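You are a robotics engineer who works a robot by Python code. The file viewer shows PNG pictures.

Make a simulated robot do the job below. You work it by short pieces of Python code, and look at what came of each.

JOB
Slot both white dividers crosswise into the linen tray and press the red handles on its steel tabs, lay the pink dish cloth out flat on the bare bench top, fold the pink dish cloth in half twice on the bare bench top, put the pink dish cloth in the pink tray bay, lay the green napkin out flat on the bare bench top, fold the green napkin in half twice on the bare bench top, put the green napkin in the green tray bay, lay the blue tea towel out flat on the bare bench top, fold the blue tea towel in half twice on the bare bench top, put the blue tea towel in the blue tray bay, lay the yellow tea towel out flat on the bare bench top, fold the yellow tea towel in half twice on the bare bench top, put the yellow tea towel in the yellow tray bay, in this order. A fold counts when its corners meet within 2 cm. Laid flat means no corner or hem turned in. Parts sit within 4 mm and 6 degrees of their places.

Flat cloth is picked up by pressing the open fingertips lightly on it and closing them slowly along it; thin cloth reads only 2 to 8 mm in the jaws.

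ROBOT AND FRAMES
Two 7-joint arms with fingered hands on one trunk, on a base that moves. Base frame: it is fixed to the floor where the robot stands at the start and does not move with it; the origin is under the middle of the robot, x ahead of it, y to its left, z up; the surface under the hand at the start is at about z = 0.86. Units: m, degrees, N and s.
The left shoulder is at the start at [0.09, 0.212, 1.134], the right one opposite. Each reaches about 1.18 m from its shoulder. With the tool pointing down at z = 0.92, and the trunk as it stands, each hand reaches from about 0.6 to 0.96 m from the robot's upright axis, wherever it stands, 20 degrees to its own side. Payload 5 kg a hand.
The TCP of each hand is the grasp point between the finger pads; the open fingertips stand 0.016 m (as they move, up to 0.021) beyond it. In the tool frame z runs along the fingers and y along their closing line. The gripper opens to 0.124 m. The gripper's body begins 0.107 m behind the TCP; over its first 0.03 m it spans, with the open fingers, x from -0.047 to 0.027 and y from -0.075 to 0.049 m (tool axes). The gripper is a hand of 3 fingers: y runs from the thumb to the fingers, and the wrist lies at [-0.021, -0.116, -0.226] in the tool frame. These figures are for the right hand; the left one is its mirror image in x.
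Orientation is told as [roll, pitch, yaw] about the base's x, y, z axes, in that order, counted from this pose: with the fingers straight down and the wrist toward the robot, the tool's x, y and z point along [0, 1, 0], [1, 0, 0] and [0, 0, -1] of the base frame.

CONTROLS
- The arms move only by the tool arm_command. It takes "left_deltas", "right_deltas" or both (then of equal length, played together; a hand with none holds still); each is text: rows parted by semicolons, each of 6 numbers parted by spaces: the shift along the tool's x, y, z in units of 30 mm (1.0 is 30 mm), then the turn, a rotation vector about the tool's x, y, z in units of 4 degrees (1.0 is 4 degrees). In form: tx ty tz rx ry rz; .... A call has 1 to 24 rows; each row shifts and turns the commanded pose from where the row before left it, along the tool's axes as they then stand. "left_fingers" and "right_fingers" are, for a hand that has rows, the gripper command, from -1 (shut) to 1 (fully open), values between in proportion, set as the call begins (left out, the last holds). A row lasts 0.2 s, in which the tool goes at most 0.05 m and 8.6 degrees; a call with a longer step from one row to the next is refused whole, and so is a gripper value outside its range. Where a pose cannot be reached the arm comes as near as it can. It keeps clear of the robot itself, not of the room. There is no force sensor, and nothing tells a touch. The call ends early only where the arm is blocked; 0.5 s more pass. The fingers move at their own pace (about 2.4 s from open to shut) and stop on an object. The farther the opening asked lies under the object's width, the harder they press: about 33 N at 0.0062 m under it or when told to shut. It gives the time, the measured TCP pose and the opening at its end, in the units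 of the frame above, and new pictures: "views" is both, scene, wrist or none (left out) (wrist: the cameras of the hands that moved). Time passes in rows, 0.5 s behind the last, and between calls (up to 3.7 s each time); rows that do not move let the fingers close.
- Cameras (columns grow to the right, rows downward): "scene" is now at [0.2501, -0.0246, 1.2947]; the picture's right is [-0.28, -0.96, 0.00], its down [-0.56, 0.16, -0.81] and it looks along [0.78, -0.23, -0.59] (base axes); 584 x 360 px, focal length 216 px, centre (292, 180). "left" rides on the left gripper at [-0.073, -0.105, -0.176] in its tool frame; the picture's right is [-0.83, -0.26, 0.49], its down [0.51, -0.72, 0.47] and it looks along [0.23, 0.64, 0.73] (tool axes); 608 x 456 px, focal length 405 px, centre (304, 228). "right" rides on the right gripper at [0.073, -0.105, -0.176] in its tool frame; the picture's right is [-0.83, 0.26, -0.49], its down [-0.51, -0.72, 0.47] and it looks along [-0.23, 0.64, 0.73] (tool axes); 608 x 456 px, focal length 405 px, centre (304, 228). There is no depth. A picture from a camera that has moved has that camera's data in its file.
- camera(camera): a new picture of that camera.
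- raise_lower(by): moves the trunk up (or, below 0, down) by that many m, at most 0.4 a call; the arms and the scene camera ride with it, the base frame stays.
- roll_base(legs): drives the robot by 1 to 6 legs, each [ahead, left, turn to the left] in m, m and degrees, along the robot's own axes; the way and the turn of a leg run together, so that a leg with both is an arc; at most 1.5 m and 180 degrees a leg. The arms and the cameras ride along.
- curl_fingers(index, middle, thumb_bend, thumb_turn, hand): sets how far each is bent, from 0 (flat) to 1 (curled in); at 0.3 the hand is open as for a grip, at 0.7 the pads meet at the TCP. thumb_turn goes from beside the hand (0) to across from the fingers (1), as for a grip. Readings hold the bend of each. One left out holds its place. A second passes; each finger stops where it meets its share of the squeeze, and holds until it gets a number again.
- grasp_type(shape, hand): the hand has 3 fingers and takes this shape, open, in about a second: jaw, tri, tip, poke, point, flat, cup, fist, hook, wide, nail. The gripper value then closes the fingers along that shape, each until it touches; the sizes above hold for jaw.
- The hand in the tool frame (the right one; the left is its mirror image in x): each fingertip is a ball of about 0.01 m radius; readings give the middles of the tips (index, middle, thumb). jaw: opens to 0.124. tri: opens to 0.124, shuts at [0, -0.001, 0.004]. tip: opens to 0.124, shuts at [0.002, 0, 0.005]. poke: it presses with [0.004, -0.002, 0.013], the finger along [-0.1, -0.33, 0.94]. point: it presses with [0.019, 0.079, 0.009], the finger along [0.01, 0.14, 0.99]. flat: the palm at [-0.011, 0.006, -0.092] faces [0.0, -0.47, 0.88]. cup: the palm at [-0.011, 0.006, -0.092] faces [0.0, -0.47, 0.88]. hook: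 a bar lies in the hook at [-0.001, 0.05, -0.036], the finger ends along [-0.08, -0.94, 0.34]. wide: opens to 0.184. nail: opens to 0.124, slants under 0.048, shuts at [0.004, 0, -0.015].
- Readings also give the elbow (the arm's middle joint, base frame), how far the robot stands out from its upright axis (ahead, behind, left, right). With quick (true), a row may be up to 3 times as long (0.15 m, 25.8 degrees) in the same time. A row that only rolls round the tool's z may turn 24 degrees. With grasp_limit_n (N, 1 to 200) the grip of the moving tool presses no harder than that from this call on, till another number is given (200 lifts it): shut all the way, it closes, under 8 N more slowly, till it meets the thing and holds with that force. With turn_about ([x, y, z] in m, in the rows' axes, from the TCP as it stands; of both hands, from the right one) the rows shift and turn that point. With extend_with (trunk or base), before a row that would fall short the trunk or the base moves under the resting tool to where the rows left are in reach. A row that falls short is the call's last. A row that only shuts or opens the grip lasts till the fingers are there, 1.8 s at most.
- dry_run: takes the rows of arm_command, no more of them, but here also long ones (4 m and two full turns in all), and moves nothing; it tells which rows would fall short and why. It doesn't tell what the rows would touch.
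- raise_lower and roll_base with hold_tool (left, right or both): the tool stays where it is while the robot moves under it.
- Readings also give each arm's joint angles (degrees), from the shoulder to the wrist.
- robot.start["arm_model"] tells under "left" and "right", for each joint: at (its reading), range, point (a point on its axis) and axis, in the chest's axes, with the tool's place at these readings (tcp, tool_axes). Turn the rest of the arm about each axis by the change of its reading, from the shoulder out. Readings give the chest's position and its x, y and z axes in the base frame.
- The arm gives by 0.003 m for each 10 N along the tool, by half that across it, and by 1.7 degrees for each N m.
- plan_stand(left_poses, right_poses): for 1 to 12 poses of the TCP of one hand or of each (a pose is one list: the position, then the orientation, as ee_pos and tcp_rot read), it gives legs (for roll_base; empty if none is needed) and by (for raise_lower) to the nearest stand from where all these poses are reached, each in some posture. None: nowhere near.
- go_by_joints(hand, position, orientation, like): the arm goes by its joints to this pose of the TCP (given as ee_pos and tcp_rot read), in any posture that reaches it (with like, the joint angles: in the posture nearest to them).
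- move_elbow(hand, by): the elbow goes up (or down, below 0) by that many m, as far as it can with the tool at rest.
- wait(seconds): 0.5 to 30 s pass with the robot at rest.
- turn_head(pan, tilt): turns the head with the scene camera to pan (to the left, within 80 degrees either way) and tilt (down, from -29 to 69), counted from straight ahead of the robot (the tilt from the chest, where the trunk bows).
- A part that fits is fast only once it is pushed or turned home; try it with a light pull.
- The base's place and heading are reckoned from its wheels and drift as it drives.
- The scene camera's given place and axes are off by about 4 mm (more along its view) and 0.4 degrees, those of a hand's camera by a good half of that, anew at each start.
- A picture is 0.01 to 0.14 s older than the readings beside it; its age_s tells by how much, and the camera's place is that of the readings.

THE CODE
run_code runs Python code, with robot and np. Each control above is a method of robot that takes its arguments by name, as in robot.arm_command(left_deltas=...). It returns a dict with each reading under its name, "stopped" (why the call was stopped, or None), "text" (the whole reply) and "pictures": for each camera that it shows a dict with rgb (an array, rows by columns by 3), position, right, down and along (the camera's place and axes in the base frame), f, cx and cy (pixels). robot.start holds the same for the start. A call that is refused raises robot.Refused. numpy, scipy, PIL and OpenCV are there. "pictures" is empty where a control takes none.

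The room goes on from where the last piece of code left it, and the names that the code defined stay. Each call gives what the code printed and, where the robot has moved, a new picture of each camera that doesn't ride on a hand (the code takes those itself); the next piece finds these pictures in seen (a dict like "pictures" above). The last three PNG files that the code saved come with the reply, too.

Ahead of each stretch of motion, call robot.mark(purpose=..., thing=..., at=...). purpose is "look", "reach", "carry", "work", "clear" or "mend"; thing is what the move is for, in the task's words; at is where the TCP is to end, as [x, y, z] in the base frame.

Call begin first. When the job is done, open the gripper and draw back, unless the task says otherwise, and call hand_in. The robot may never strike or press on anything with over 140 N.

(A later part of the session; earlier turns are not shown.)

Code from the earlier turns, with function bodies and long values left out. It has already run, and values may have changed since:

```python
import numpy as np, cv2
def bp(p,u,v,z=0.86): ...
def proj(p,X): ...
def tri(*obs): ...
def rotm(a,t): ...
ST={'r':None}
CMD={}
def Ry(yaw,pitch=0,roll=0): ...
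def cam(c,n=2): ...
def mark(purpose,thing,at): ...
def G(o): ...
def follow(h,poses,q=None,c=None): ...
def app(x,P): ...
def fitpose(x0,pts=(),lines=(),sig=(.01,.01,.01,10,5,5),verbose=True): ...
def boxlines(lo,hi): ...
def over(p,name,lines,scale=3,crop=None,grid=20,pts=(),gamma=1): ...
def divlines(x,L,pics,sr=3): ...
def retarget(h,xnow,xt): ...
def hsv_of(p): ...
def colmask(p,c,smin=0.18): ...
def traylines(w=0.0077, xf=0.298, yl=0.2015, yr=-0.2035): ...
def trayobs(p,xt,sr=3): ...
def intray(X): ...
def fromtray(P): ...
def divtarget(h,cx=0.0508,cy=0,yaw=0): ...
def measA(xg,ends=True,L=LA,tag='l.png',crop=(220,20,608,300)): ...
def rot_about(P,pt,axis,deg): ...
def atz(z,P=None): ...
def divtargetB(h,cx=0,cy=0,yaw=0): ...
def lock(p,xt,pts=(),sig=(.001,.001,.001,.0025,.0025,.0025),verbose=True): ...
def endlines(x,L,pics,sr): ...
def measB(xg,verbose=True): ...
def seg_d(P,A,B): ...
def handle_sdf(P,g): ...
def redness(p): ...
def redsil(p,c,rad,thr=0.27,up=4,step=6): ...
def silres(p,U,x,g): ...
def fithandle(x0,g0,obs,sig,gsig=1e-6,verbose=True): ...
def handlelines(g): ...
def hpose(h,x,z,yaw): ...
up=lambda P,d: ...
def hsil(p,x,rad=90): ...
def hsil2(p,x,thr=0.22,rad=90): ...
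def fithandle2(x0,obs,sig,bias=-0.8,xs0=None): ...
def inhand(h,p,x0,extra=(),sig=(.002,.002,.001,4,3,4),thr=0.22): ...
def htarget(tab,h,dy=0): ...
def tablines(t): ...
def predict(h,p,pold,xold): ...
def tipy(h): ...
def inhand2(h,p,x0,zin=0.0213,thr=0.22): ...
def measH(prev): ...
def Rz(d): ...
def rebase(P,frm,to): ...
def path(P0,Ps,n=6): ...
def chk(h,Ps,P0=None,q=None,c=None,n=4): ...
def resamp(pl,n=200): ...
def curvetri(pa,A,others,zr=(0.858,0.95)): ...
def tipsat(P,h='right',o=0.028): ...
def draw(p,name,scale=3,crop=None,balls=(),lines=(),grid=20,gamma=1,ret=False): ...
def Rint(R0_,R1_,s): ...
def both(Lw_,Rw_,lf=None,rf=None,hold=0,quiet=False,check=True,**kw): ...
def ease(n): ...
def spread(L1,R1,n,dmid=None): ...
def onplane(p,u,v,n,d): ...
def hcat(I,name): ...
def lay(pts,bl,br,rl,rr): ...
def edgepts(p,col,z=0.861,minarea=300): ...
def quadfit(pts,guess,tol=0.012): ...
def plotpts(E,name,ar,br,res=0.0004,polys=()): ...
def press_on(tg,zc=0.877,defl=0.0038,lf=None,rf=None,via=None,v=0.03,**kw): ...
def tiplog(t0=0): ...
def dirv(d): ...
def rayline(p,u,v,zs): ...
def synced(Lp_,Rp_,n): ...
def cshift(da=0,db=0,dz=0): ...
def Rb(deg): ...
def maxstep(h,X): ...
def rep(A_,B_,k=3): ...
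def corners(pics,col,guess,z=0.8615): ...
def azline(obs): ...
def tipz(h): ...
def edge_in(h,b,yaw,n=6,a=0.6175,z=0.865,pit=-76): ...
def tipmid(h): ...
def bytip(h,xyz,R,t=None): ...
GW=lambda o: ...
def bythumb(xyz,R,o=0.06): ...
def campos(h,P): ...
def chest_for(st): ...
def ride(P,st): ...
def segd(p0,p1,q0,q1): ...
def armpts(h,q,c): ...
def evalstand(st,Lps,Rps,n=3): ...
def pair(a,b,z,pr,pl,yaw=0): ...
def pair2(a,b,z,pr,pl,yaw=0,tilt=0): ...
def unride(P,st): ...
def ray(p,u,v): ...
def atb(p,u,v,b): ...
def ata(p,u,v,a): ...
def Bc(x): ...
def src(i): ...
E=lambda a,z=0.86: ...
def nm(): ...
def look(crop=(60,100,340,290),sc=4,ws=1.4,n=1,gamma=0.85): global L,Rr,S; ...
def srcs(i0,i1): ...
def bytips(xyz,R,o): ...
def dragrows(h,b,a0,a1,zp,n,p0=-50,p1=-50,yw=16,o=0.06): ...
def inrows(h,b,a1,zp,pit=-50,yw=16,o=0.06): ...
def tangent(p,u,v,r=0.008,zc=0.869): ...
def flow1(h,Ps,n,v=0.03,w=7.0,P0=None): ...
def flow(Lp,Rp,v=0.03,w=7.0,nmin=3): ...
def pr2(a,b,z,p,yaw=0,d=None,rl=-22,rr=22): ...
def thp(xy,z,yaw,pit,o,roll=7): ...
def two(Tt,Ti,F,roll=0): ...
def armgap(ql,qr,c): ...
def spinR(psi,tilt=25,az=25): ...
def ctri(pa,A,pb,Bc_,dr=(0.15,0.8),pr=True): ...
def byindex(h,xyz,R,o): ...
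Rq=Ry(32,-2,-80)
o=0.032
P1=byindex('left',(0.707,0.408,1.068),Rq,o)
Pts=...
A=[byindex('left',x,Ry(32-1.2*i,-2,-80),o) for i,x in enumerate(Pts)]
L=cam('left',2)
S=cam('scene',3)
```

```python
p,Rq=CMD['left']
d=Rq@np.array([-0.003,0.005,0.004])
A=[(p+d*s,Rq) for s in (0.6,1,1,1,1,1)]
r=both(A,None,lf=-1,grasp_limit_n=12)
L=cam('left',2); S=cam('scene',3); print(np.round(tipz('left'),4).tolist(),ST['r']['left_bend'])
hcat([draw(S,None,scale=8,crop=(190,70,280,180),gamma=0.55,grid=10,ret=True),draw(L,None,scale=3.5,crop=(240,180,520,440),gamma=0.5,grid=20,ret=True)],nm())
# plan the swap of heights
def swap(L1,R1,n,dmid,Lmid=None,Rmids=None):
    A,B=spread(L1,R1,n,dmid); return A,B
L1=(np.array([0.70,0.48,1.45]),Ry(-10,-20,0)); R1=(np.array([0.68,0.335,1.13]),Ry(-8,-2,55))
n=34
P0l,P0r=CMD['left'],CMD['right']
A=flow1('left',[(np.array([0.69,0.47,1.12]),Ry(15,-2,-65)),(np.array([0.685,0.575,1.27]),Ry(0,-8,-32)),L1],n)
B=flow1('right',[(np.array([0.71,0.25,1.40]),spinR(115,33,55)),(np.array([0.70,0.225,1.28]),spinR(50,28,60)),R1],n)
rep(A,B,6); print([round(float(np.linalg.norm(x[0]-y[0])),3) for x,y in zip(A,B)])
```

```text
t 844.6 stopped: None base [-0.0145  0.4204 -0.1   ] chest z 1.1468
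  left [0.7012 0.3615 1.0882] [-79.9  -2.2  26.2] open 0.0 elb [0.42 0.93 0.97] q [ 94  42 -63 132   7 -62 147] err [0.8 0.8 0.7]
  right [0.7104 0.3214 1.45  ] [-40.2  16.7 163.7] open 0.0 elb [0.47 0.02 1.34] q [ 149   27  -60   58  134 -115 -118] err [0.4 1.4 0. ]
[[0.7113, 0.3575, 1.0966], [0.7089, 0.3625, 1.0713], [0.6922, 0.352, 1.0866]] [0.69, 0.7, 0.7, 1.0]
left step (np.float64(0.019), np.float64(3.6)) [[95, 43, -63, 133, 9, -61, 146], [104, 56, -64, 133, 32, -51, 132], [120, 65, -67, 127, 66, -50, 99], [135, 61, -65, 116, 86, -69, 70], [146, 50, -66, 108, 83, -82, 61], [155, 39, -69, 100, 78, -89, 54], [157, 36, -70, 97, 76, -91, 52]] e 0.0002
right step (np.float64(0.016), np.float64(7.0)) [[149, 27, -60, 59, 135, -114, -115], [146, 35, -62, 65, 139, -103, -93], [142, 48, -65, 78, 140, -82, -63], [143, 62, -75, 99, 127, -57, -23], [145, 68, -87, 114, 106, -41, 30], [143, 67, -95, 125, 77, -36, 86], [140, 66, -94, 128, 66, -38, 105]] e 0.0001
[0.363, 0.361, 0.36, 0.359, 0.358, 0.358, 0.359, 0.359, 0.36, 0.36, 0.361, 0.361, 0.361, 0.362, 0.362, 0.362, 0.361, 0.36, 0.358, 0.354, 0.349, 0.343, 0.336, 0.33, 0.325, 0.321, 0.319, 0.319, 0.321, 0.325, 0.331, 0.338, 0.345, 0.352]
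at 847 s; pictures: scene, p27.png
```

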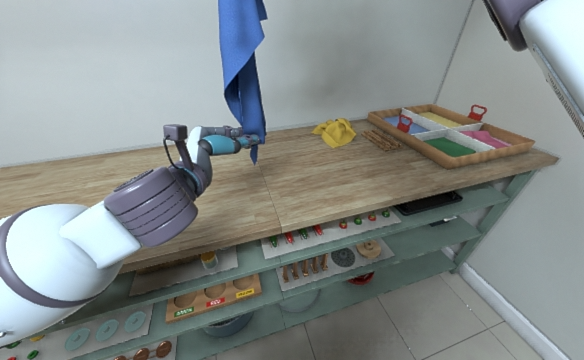

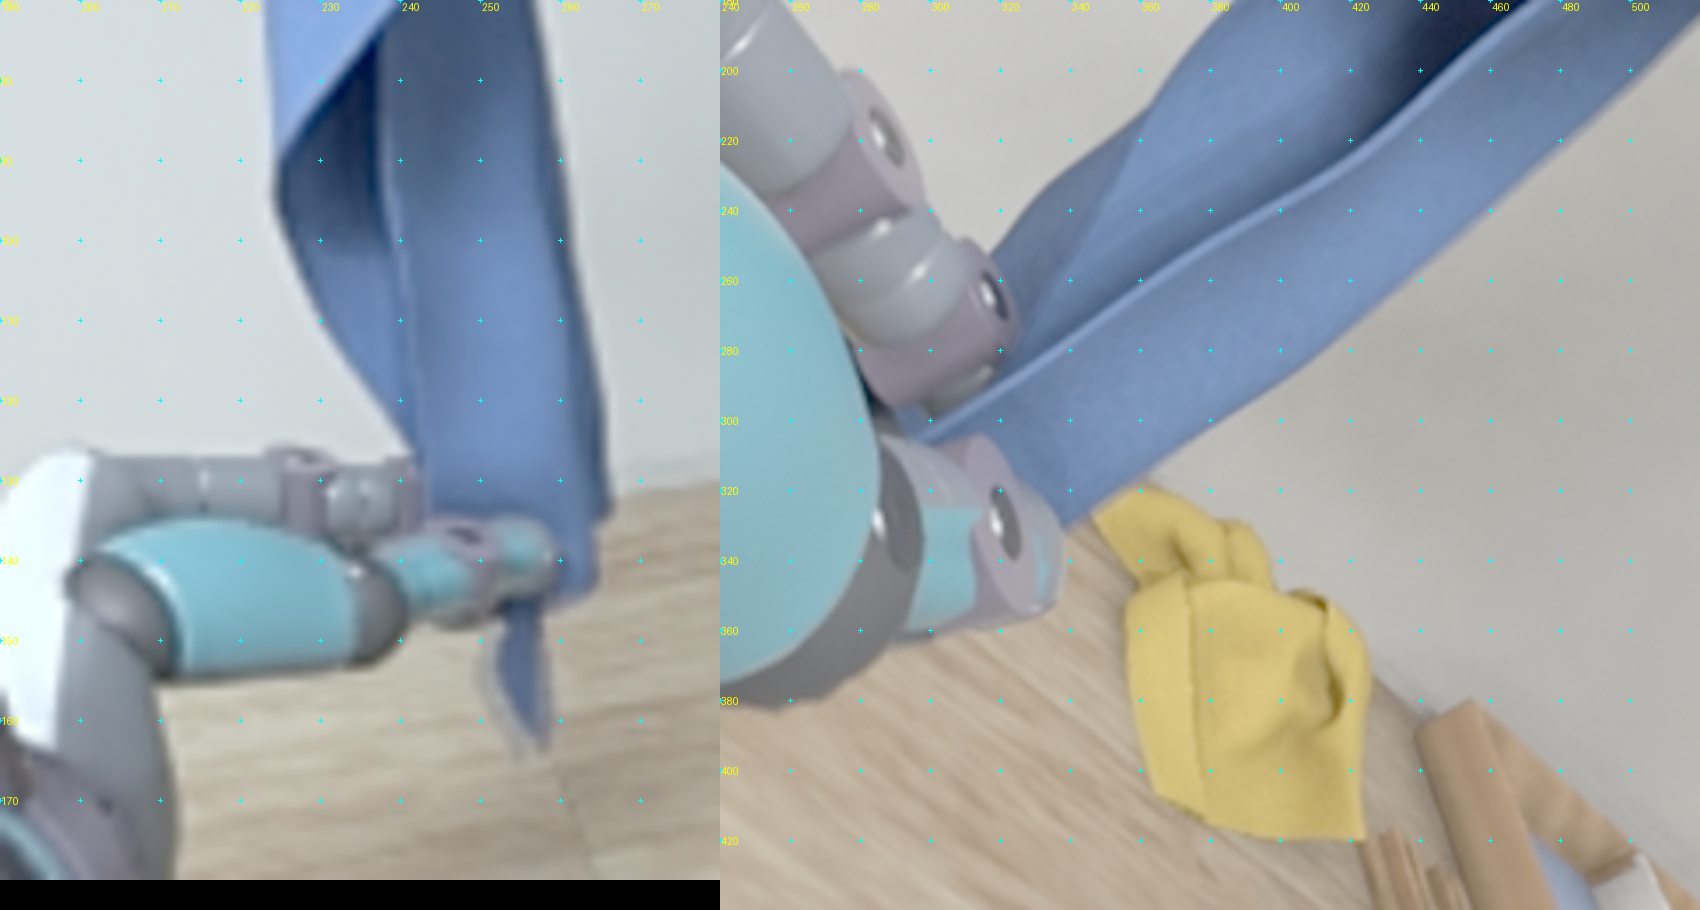

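```python
mark('work','blue tea towel',[0.69,0.565,1.24])
L1=(np.array([0.69,0.565,1.24]),Ry(-5,-3,-15)); R1=(np.array([0.70,0.215,1.24]),spinR(25,18,70))
n=21
A,B=spread(L1,R1,n,dmid=0.012)
Bo=flow1('right',[(np.array([0.71,0.25,1.37]),spinR(100,32,58)),R1],n)
B=[(b_[0],o_[1]) for b_,o_ in zip(B,Bo)]
rep(A,B,10)
r=both(A,B,hold=1)
look(crop=(100,0,400,230),sc=4.5,n=1)
```

```text
left step (np.float64(0.016), np.float64(4.2)) [[96, 43, -63, 133, 10, -61, 145], [122, 60, -69, 127, 63, -58, 98], [140, 53, -69, 111, 86, -84, 60], [140, 53, -69, 111, 86, -84, 60]] e 0.0
right step (np.float64(0.015), np.float64(8.8)) [[149, 28, -60, 59, 135, -114, -115], [141, 52, -67, 84, 138, -75, -54], [153, 63, -89, 109, 101, -61, 30], [153, 63, -89, 109, 101, -61, 30]] e 0.0
Traceback (most recent call last):
  File "code404", line 8, in <module>
    r=both(A,B,hold=1)
  File "code111", line 22, in both
    out=upd(robot.arm_command(**a_,**kw)); CMD.update(new)
            ~~~~~~~~~~~~~~~~~^^^^^^^^^^^
Refused: row 9 steps farther than a row can; nothing moved
at 847 s; pictures: scene
```

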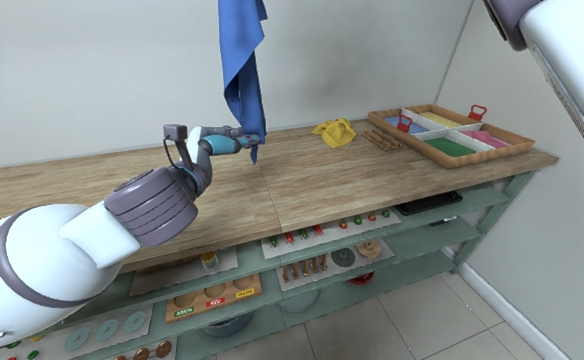

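```python
n=23
A,B=spread(L1,R1,n,dmid=0.012)
Bo=flow1('right',[(np.array([0.71,0.25,1.37]),spinR(100,32,58)),R1],n)
B=[(b_[0],o_[1]) for b_,o_ in zip(B,Bo)]
r=both(A,B,hold=1)
look(crop=(100,0,400,230),sc=4.5,n=1)
```

```text
t 852.5 stopped: None base [-0.0146  0.4203 -0.1   ] chest z 1.144
  left [0.6877 0.5653 1.2387] [-14.7  -3.   -5.2] open 0.0 elb [0.38 0.99 1.23] q [139  53 -68 111  86 -84  60] err [-2.3  0.3 -1.3]
  right [0.6995 0.2136 1.2427] [ 13.1 -12.8  23.6] open 0.0 elb [ 0.29 -0.2   1.25] q [151  63 -87 109 100 -62  30] err [-0.5 -1.4  2.7]
at 854 s; pictures: scene, p28.png, p29.png
```

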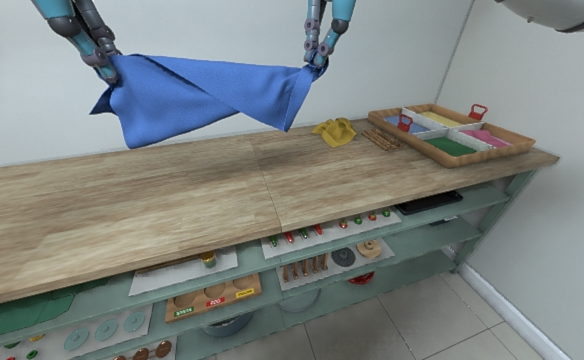

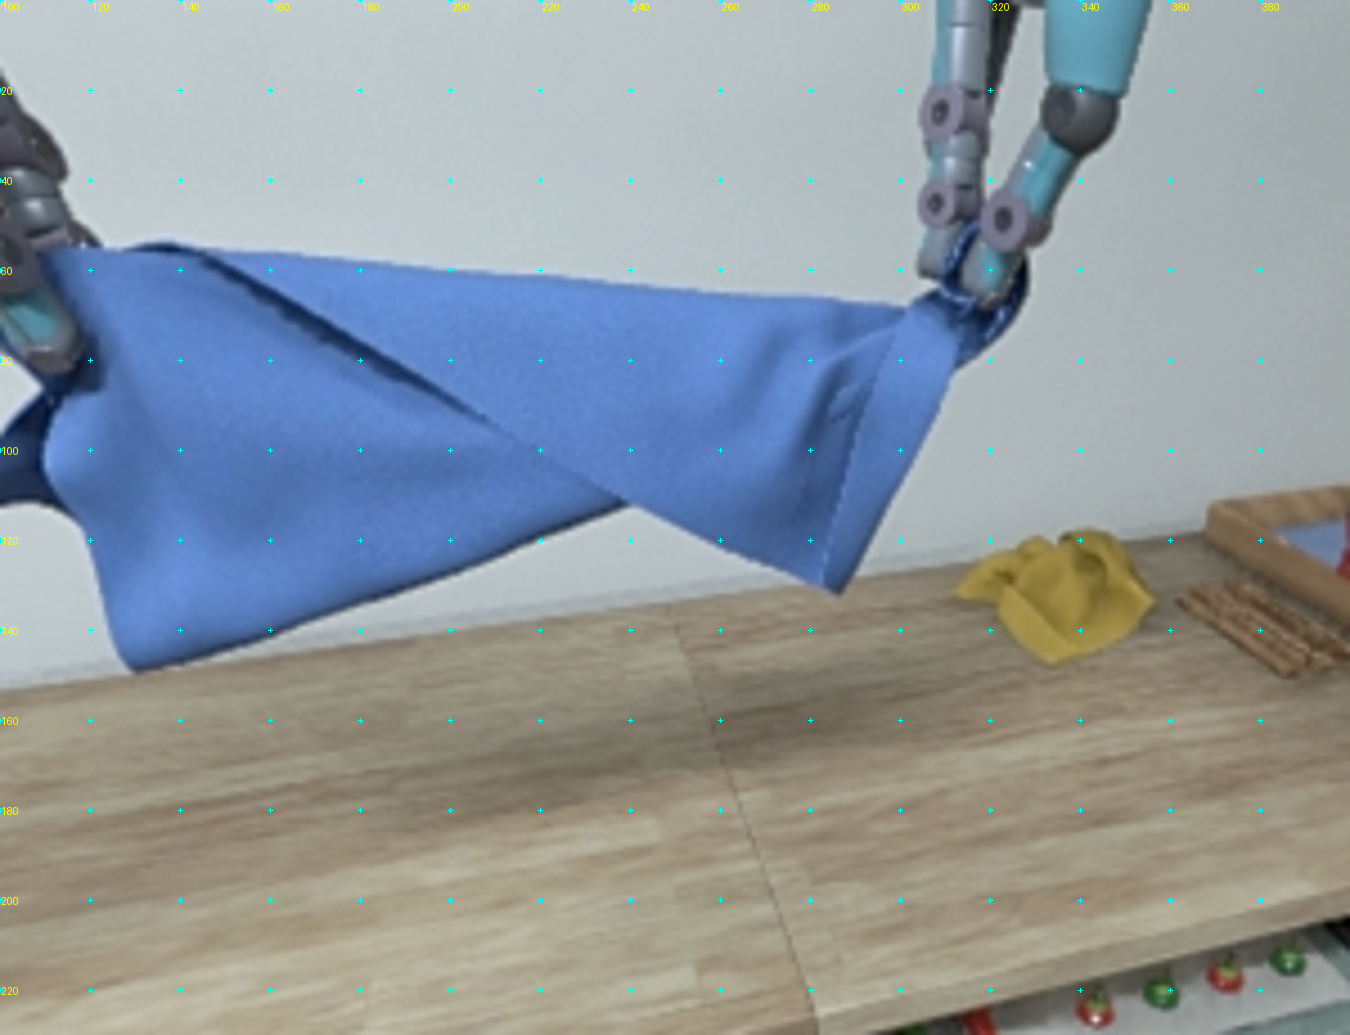

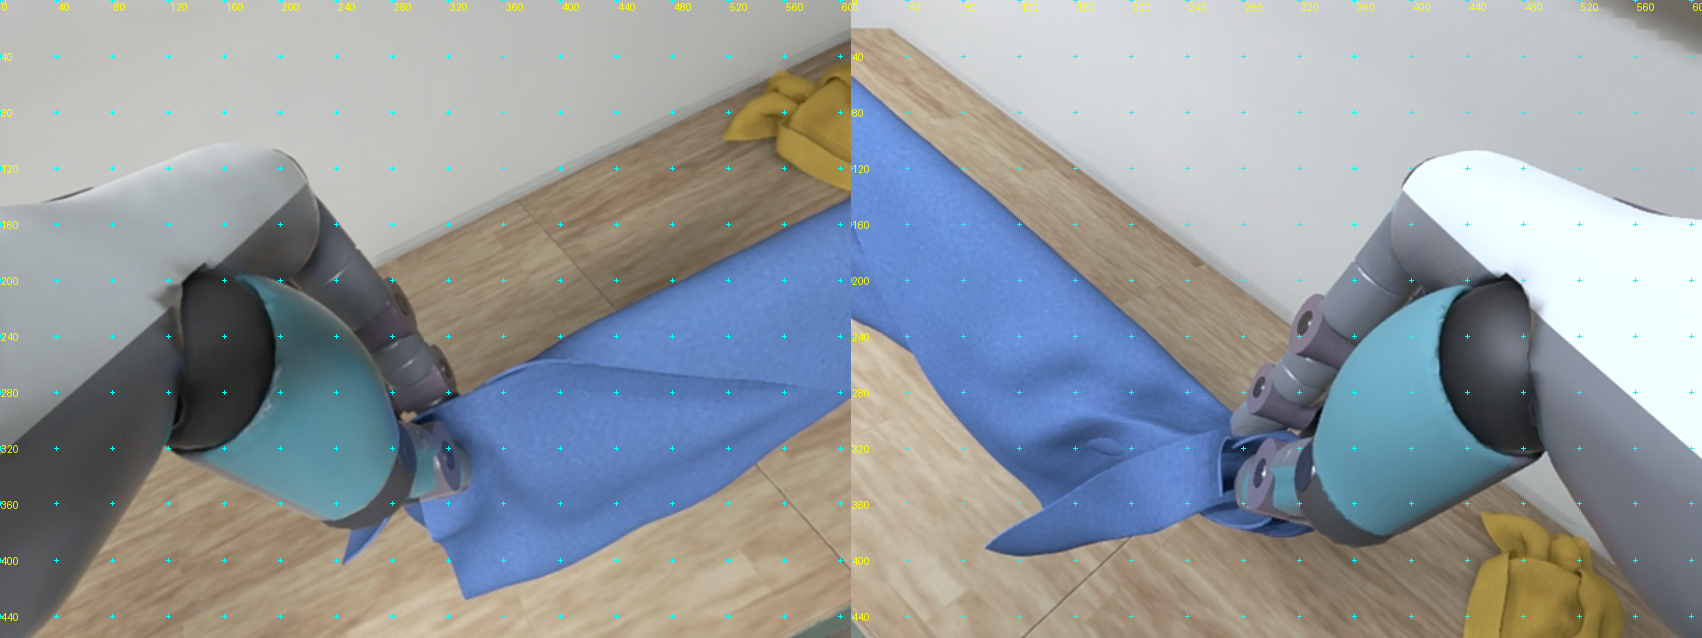

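```python
mark('work','blue tea towel',[0.70,0.49,1.46])
L1=(np.array([0.70,0.49,1.46]),Ry(-10,-20,0)); R1=(np.array([0.685,0.32,1.17]),Ry(-5,-4,55))
A,B=spread(L1,R1,15,dmid=0.005); rep(A,B,10)
r=both(A,B,quiet=True)
if r is not None:
    B=[(R1[0]+np.array(d),Ry(-5-6*s,-4+s,55+15*s)) for d,s in [((0,0,0),0),((0,0,-0.002),0),((0,-0.002,-0.006),0.1),((0,-0.008,-0.018),0.3),((-0.002,-0.016,-0.04),0.6),((-0.004,-0.02,-0.062),0.85),((-0.005,-0.02,-0.075),1)]]
    r=both(None,B,rf=G(0.05),hold=3)
```

```text
left step (np.float64(0.02), np.float64(1.9)) [[140, 52, -68, 110, 85, -85, 59], [154, 40, -68, 99, 79, -92, 52], [157, 35, -68, 95, 76, -92, 50]] e 0.0002
right step (np.float64(0.011), np.float64(4.0)) [[151, 64, -87, 109, 100, -61, 31], [144, 68, -91, 121, 88, -41, 73], [142, 67, -91, 124, 78, -37, 93]] e 0.0001
t 860.8 stopped: None base [-0.0145  0.4204 -0.1   ] chest z 1.1438
  left [0.6967 0.4916 1.458 ] [ -0.1 -20.  -10. ] open 0.0 elb [0.42 0.88 1.36] q [156  36 -67  96  76 -93  50] err [-3.3  1.6 -2. ]
  right [0.6796 0.2988 1.0969] [ 70.  -3. -11.] open 0.0498 elb [ 0.25 -0.24  1.13] q [124  74 -88 130  45 -22 123] err [-0.4 -1.2  1.9]
at 861 s; pictures: scene
```

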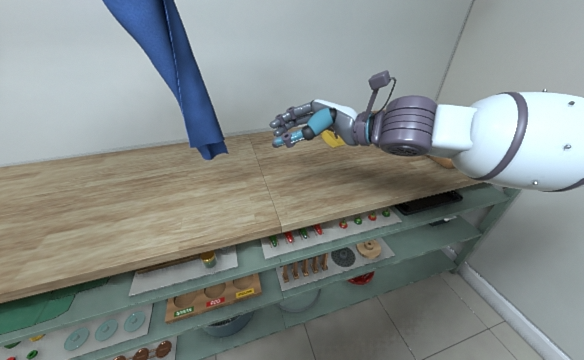

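```python
S=cam('scene',1); L=cam('left',1); Rr=cam('right',1)
hcat([draw(S,None,scale=4.6,crop=(110,0,310,200),gamma=0.6,grid=20,ret=True),draw(Rr,None,scale=2,crop=(0,0,450,456),gamma=0.6,grid=40,ret=True)],nm())
draw(L,nm(),scale=1.6,gamma=0.7,grid=40)
```

```text
at 865 s; pictures: p30.png, p31.png
```

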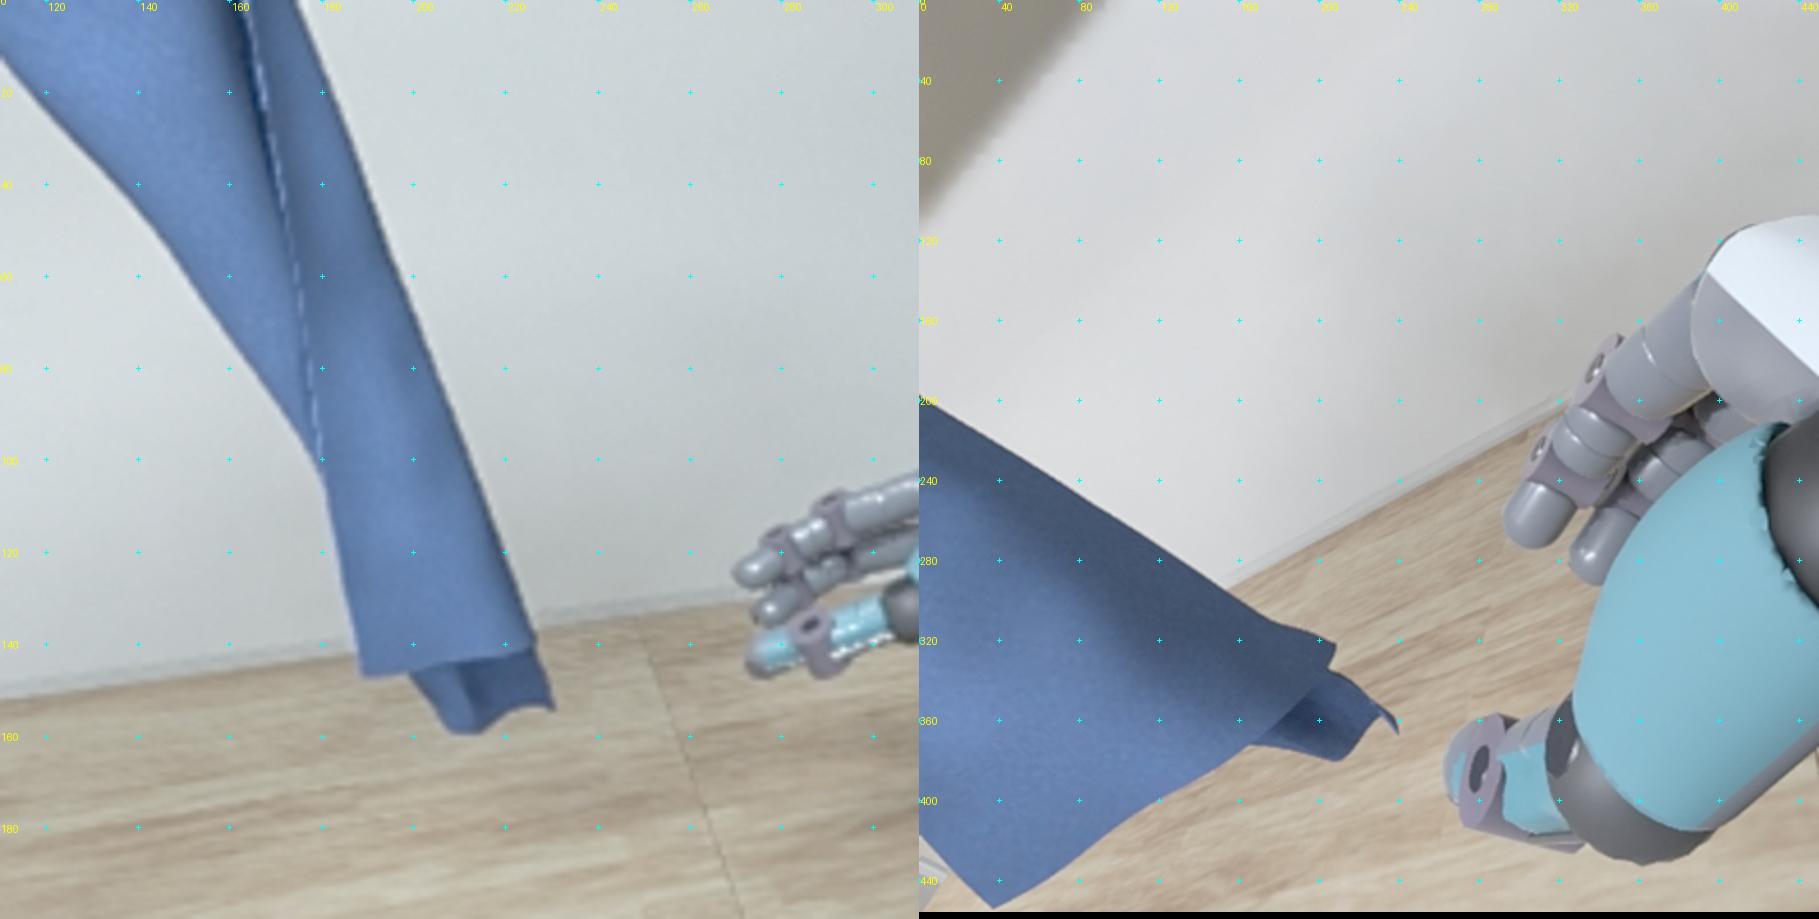

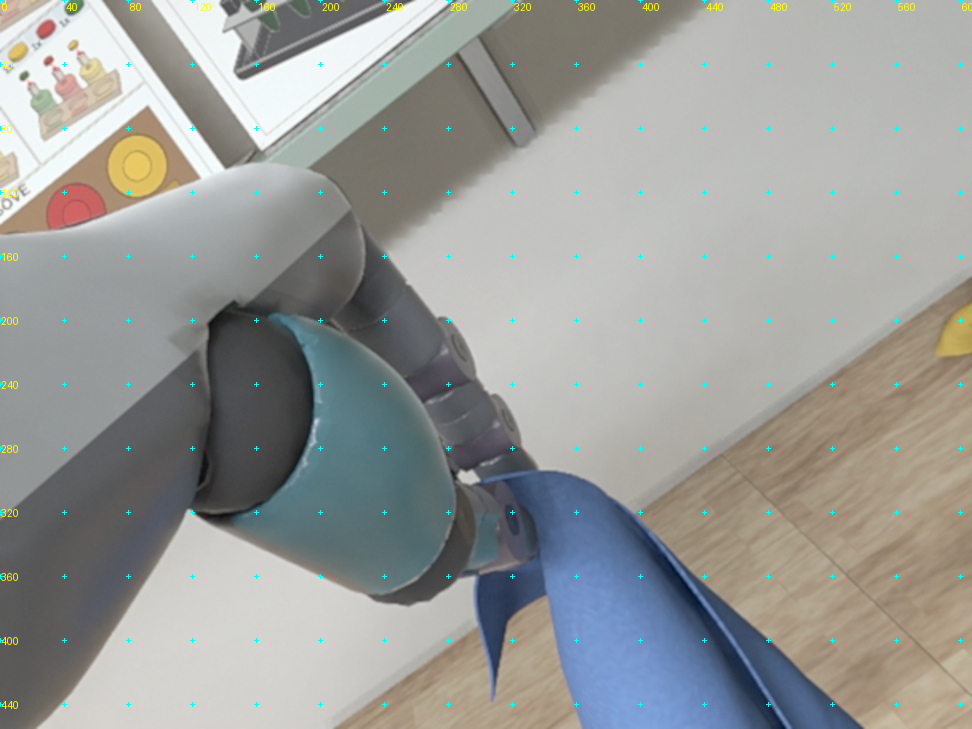

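```python
S151,R151=S,Rr
C0,res=tri((S,188.5,147),(Rr,38,453.5)); print(np.round(C0,3),res)
print('C1',tri((S,231,154.5),(Rr,240,368)))
Hb=ctri(S,[(195,146),(203,144),(212,142),(220,141),(226,140)],Rr,[(38,453),(90,420),(130,394),(166,372),(204,334),(208,323)])
print('pinch->C0',np.linalg.norm(C0-np.mean(tipz('left'),0)))
def spinL(psi,tilt=25,az=-25):
    axis=np.array([np.sin(np.radians(az)),-np.cos(np.radians(az)),0.0]); return rotm(axis,np.radians(tilt))@Ry(psi,0,0)
for a_,b_,z_ in ((0.70,0.49,1.46),(0.72,0.52,1.44),(0.68,0.46,1.44)):
  for tilt,az in ((30,-30),(40,-40),(40,-10),(45,-60),(50,-30)):
    ps=[(CMD['left'][0]+(np.array([a_,b_,z_])-CMD['left'][0])*min(1,s*1.5),spinL(-10+s*140,20+(tilt-20)*min(1,s*1.5),-10+(az+10)*min(1,s*1.5))) for s in np.linspace(0,1,15)[1:]]
    oL=follow('left',ps)
    print((a_,b_,z_),tilt,az,np.round(oL[9][0]).astype(int).tolist(),np.round(oL[-1][0]).astype(int).tolist(),[round(float(x[1]),3) for x in oL[7::2]])
```

```text
[0.622 0.476 1.119] [array([0., 0.]), array([-0., -0.])]
C1 (array([0.7063, 0.4085, 1.0459]), [array([0.4, 0.6]), array([-1.4, -1.6])])
(195, 146) [0.631 0.467 1.116] 0.0
(203, 144) [0.634 0.453 1.116] 0.3
(212, 142) [0.64  0.437 1.115] 0.3
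(220, 141) [0.732 0.428 1.073] 0.2
(226, 140) [0.714 0.414 1.082] 0.2
pinch->C0 0.3431596436920337
(0.7, 0.49, 1.46) 30 -30 [170, 26, -89, 82, 95, -114, 147] [170, 22, -96, 67, 115, -114, 172] [0.015, 0.042, 0.063, 0.086]
(0.7, 0.49, 1.46) 40 -40 [169, 27, -85, 83, 97, -114, 153] [170, 23, -93, 65, 118, -114, 172] [0.0, 0.0, 0.016, 0.056]
(0.7, 0.49, 1.46) 40 -10 [170, 26, -89, 91, 82, -114, 153] [170, 22, -93, 71, 102, -114, 172] [0.019, 0.043, 0.059, 0.094]
(0.7, 0.49, 1.46) 45 -60 [162, 29, -75, 79, 102, -114, 152] [170, 24, -95, 61, 132, -114, 172] [0.0, 0.0, 0.0, 0.029]
(0.7, 0.49, 1.46) 50 -30 [164, 30, -78, 93, 84, -114, 160] [170, 24, -89, 68, 109, -114, 172] [0.0, 0.0, 0.016, 0.073]
(0.72, 0.52, 1.44) 30 -30 [170, 27, -92, 82, 94, -114, 145] [170, 24, -98, 68, 115, -114, 172] [0.001, 0.026, 0.049, 0.068]
(0.72, 0.52, 1.44) 40 -40 [165, 30, -83, 84, 93, -114, 151] [170, 25, -96, 66, 118, -114, 172] [0.0, 0.0, 0.002, 0.038]
(0.72, 0.52, 1.44) 40 -10 [170, 28, -92, 91, 82, -114, 152] [170, 23, -96, 72, 102, -114, 172] [0.003, 0.026, 0.043, 0.075]
(0.72, 0.52, 1.44) 45 -60 [159, 32, -73, 80, 99, -114, 149] [170, 26, -98, 62, 131, -114, 172] [0.0, 0.0, 0.0, 0.013]
(0.72, 0.52, 1.44) 50 -30 [160, 32, -76, 94, 81, -114, 158] [170, 27, -92, 70, 110, -112, 172] [0.0, 0.0, 0.007, 0.062]
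(0.68, 0.46, 1.44) 30 -30 [170, 24, -89, 86, 97, -114, 153] [170, 20, -97, 68, 118, -114, 172] [0.017, 0.04, 0.056, 0.091]
(0.68, 0.46, 1.44) 40 -40 [168, 26, -84, 87, 98, -114, 158] [170, 22, -94, 66, 120, -114, 172] [0.0, 0.0, 0.012, 0.07]
(0.68, 0.46, 1.44) 40 -10 [170, 25, -90, 94, 85, -114, 158] [170, 20, -94, 72, 104, -114, 172] [0.024, 0.046, 0.061, 0.107]
(0.68, 0.46, 1.44) 45 -60 [160, 29, -73, 84, 102, -114, 158] [170, 23, -96, 62, 134, -114, 172] [0.0, 0.0, 0.0, 0.046]
(0.68, 0.46, 1.44) 50 -30 [165, 28, -79, 96, 86, -114, 166] [170, 23, -90, 69, 111, -114, 172] [0.0, 0.0, 0.037, 0.093]
at 865 s; pictures: none, as the robot has not moved
```

```python
P0=CMD['left']; T1=np.array([0.705,0.53,1.445]); n=20; A=[]
R00=spinL(-10,20,-10)
for s in ease(n):
    f=min(1,s*1.3)
    A.append((P0[0]+(T1-P0[0])*s,Rint(P0[1],R00,min(1,4*s))@R00.T@spinL(-10+s*122,20+25*f,-10-50*f)))
B=flow1('right',[(np.array([0.672,0.335,1.105]),Ry(-25,-2,78))],n)
rep(A,B,10)
mark('work','blue tea towel',T1)
r=both(A,B,hold=2)
```

```text
left step (np.float64(0.003), np.float64(9.0)) [[156, 35, -67, 96, 74, -94, 54], [155, 33, -66, 94, 76, -114, 124], [167, 31, -86, 73, 118, -114, 165]] e 0.0001
right step (np.float64(0.002), np.float64(1.0)) [[123, 73, -88, 130, 43, -23, 125], [115, 71, -80, 135, 24, -34, 146], [111, 68, -76, 138, 15, -45, 156]] e 0.0002
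Traceback (most recent call last):
  File "code409", line 9, in <module>
    r=both(A,B,hold=2)
  File "code111", line 22, in both
    out=upd(robot.arm_command(**a_,**kw)); CMD.update(new)
            ~~~~~~~~~~~~~~~~~^^^^^^^^^^^
Refused: row 9 steps farther than a row can; nothing moved
at 865 s; pictures: scene
```

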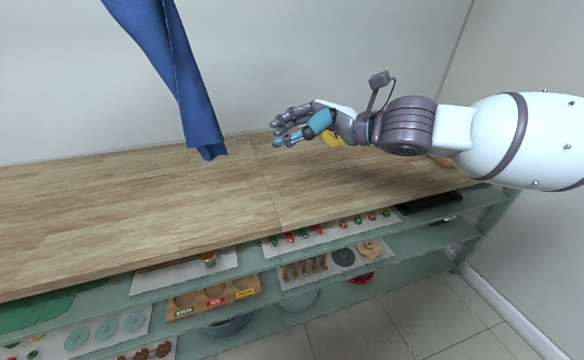

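```python
S=cam('scene',1); Rr=cam('right',1)
hcat([draw(S,None,scale=4.6,crop=(110,0,310,200),gamma=0.6,grid=20,ret=True),draw(Rr,None,scale=2,crop=(0,0,450,456),gamma=0.6,grid=40,ret=True)],nm())
```

```text
at 866 s; pictures: p32.png
```

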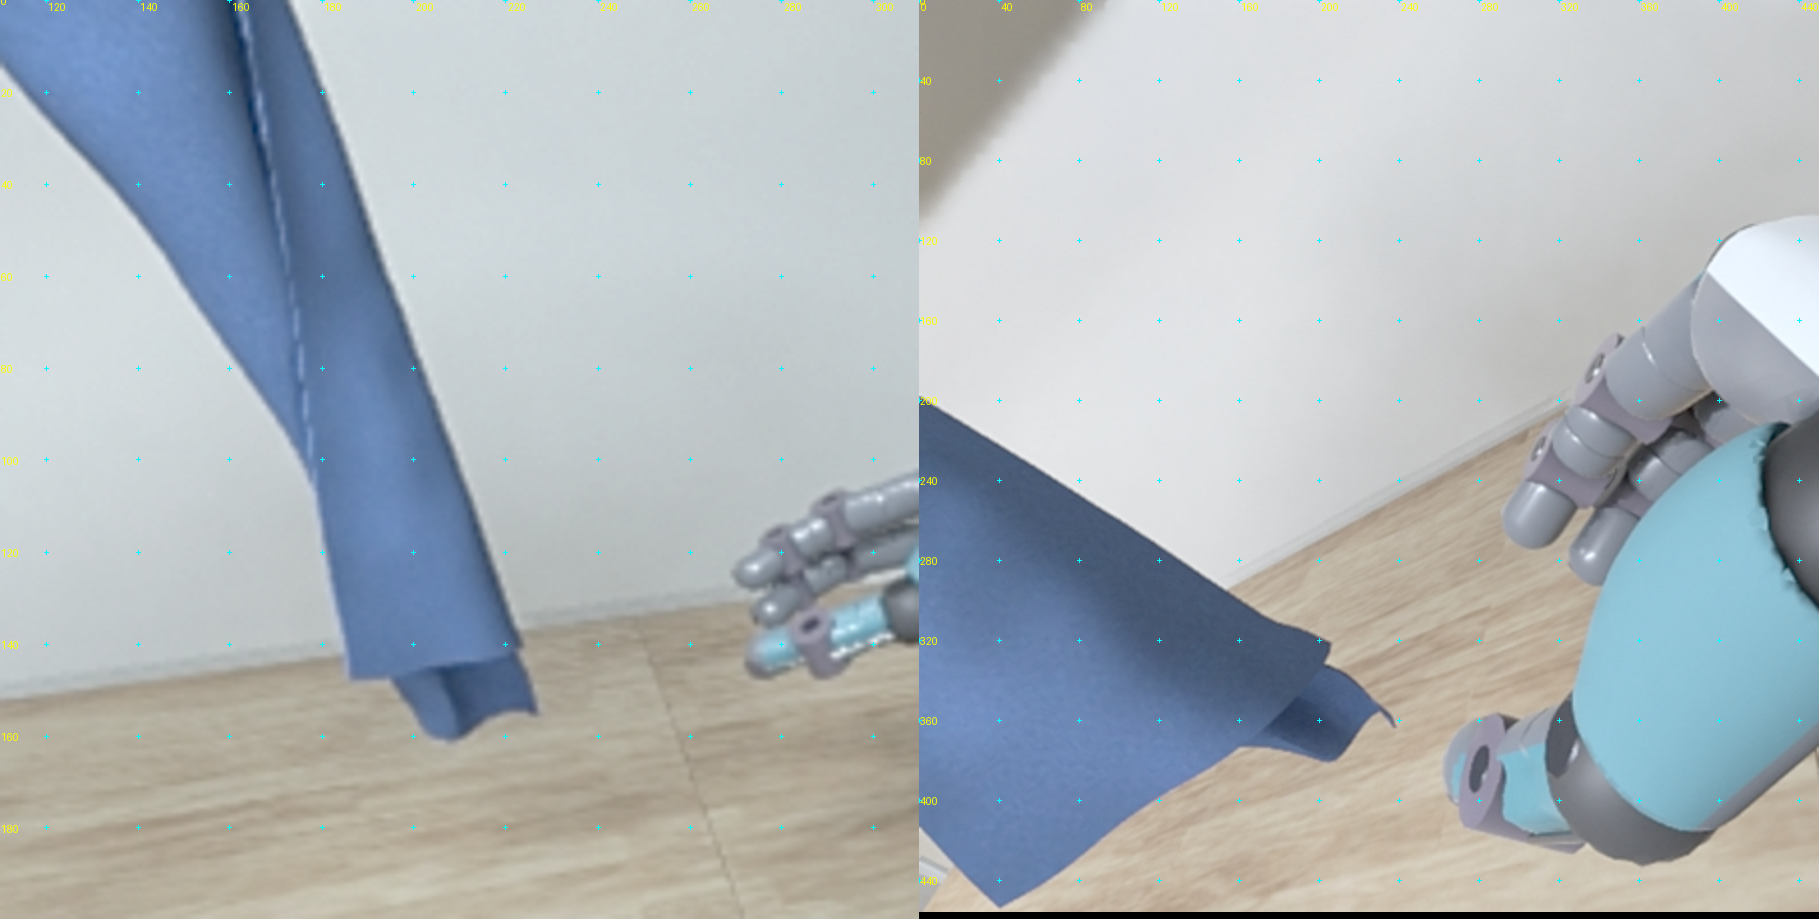

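```python
n=22; A=[]
for s in ease(n):
    f=min(1,s*1.3)
    A.append((P0[0]+(T1-P0[0])*s,Rint(P0[1],R00,min(1,4*s))@R00.T@spinL(-10+s*122,20+25*f,-10-50*f)))
B=flow1('right',[(np.array([0.672,0.335,1.105]),Ry(-22,-2,78))],n)
print(maxstep('left',A))
r=both(A,B,hold=2)
```

```text
(np.float64(0.002), np.float64(8.2))
t 870.9 stopped: None base [-0.0146  0.4203 -0.1   ] chest z 1.1459
  left [0.7012 0.5311 1.4442] [ -8.2  44.3 108.2] open 0.0 elb [0.4  0.85 1.42] q [ 165   31  -84   74  116 -115  165] err [-3.8  1.1 -0.8]
  right [0.6724 0.3349 1.1054] [ 78.2  -2.2 -22. ] open 0.0498 elb [ 0.28 -0.22  1.09] q [110  69 -76 137  16 -40 154] err [ 0.4 -0.1  0.4]
at 871 s; pictures: scene
```

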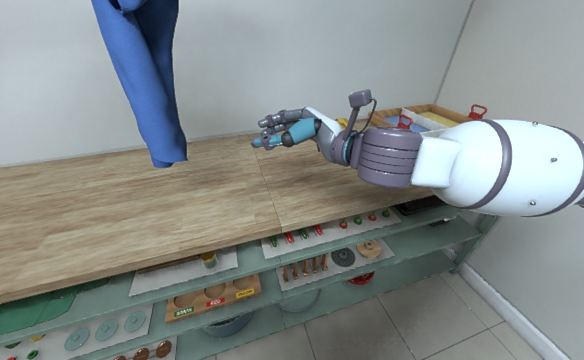

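```python
S=cam('scene',1); Rr=cam('right',1); L=cam('left',1)
hcat([draw(S,None,scale=5,crop=(80,0,240,190),gamma=0.55,grid=20,ret=True),draw(Rr,None,scale=2.1,crop=(0,0,450,456),gamma=0.55,grid=40,ret=True)],nm())
draw(L,nm(),scale=1.8,gamma=0.55,grid=40)
```

```text
at 872 s; pictures: p33.png, p34.png
```

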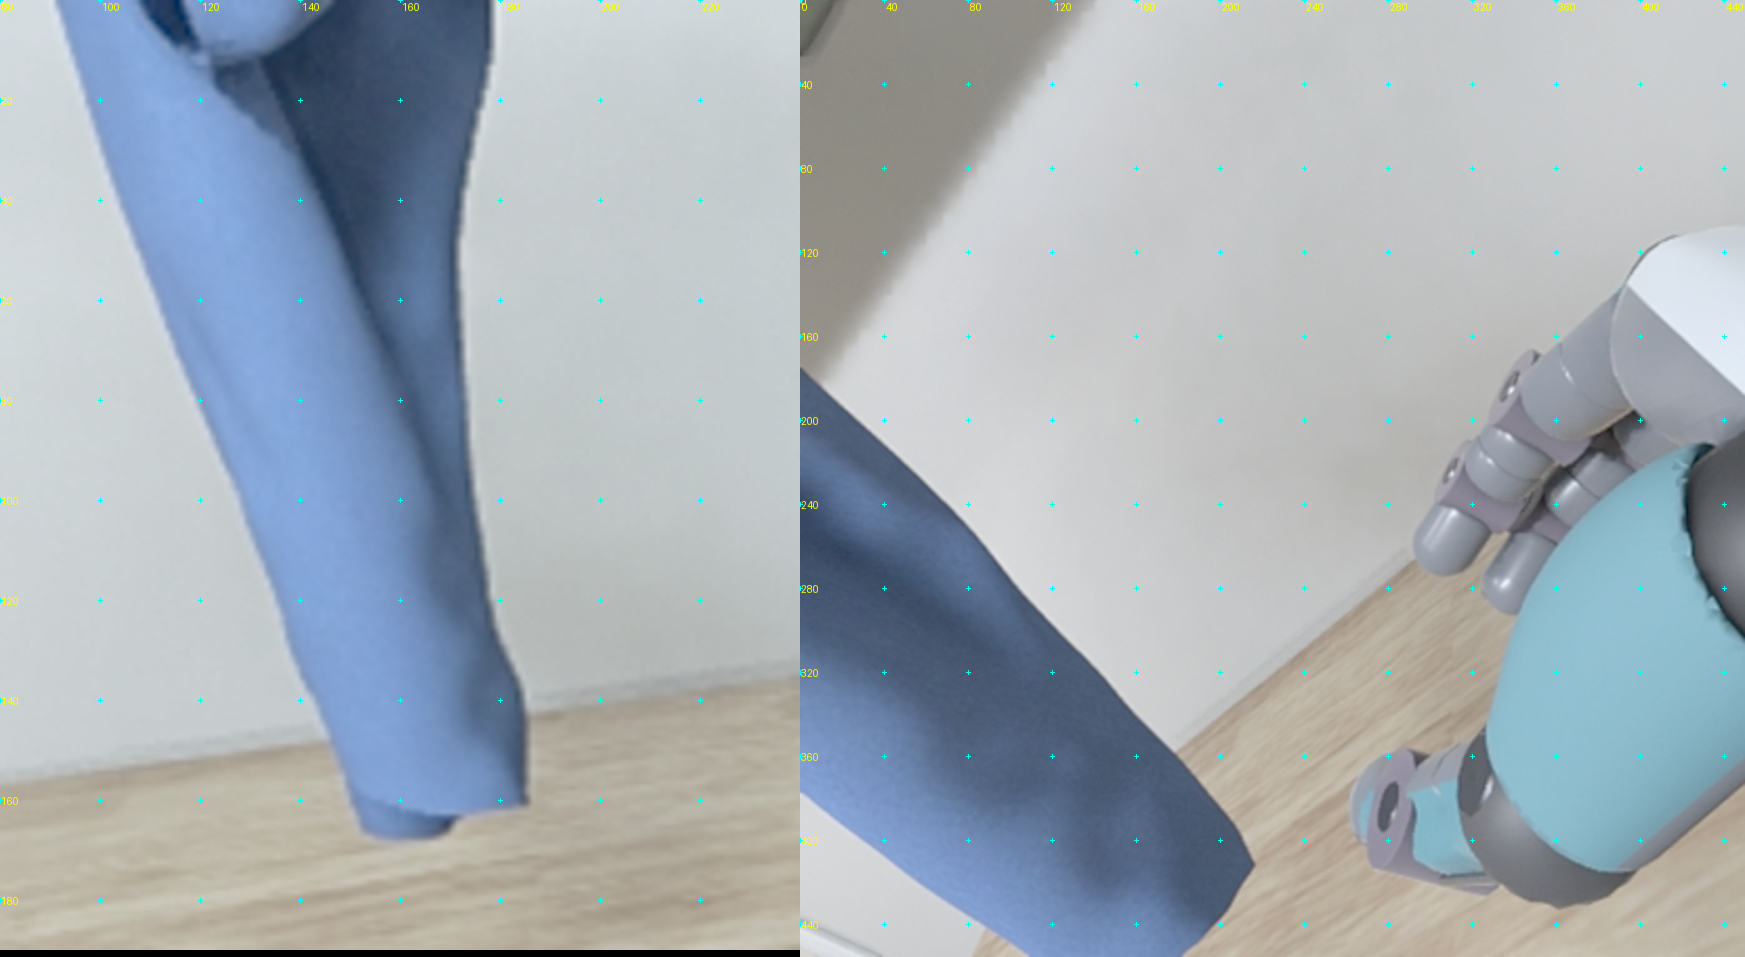

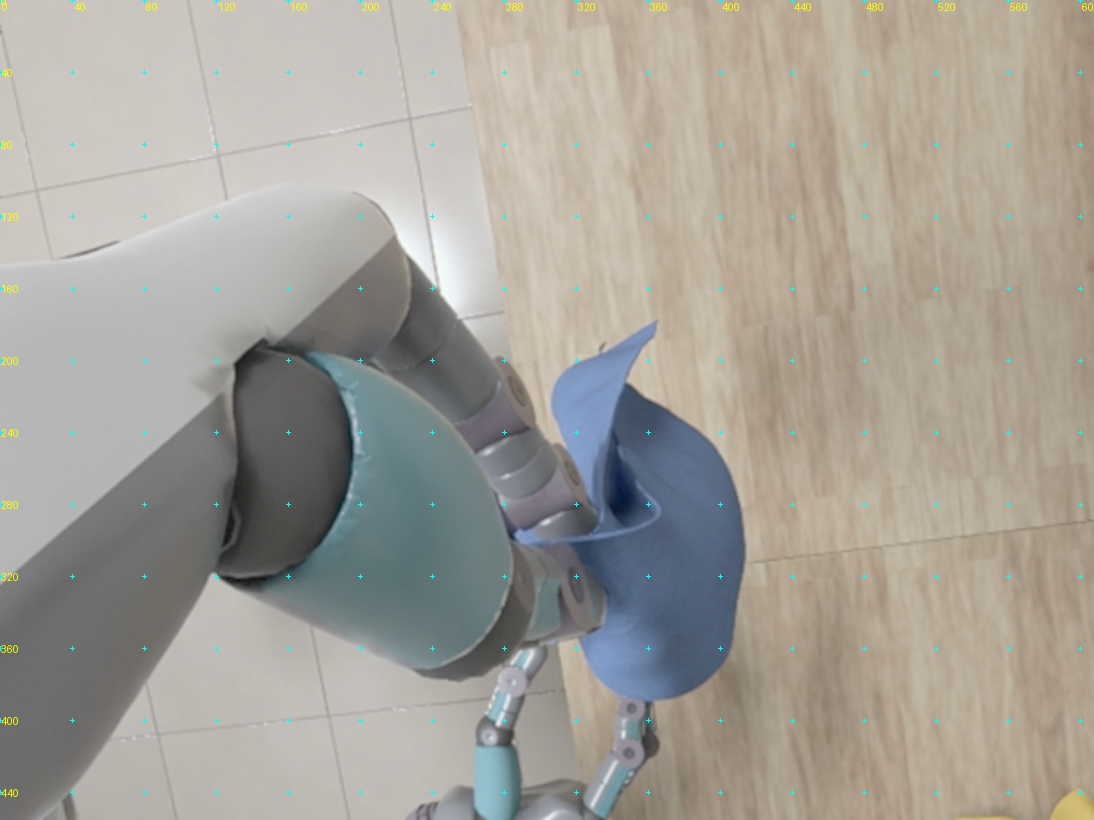

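```python
S152,R152,L152=S,Rr,L
pin=np.mean(tipz('left'),0); print(np.round(pin,3),np.round(L['position'],3))
X,res=tri((S,185.5,160.7),(Rr,216.5,412)); print(np.round(X,3),res,np.linalg.norm(X-pin),np.round(proj(L,X)))
He=ctri(S,[(185,145),(183,135),(178,120),(174,90),(171.5,55),(174,30)],Rr,[(216.5,412),(205,390),(160,338),(110,287),(78,245),(0,175)])
for z in (1.25,1.2,1.15,1.1,1.05,1.0): 
    X=bp(L,364,178,z); print(z,np.round(X,3),np.round(proj(S,X)),np.round(proj(Rr,X)),round(float(np.linalg.norm(X-pin)),3))
S=cam('scene',3); L=cam('left',3)
hcat([draw(S,None,scale=7,crop=(80,0,200,60),gamma=0.55,grid=20,ret=True),draw(L,None,scale=4,crop=(260,160,430,400),gamma=0.5,grid=20,ret=True)],nm())
```

```text
[0.701 0.527 1.441] [0.729 0.597 1.647]
[0.731 0.515 1.037] [array([-0.1, -0.2]), array([0.4, 0.3])] 0.4046126111026559 [346. 235.]
(185, 145) [0.743 0.507 1.071] 0.5
(183, 135) [0.75  0.506 1.093] 0.3
(178, 120) [0.764 0.509 1.123] 0.2
(174, 90) [0.775 0.5   1.184] 0.7
(171.5, 55) [0.781 0.486 1.248] 0.5
(174, 30) [0.775 0.468 1.289] 10.1
1.25 [0.754 0.596 1.25 ] [102.  58.] [-42. 309.] 0.21
1.2 [0.757 0.596 1.2  ] [117.  88.] [ 19. 338.] 0.257
1.15 [0.761 0.595 1.15 ] [129. 113.] [ 73. 364.] 0.305
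1.1 [0.764 0.595 1.1  ] [140. 135.] [121. 387.] 0.353
1.05 [0.767 0.595 1.05 ] [149. 154.] [165. 408.] 0.402
1.0 [0.77  0.595 1.   ] [157. 171.] [204. 427.] 0.451
at 872 s; pictures: p35.png
```

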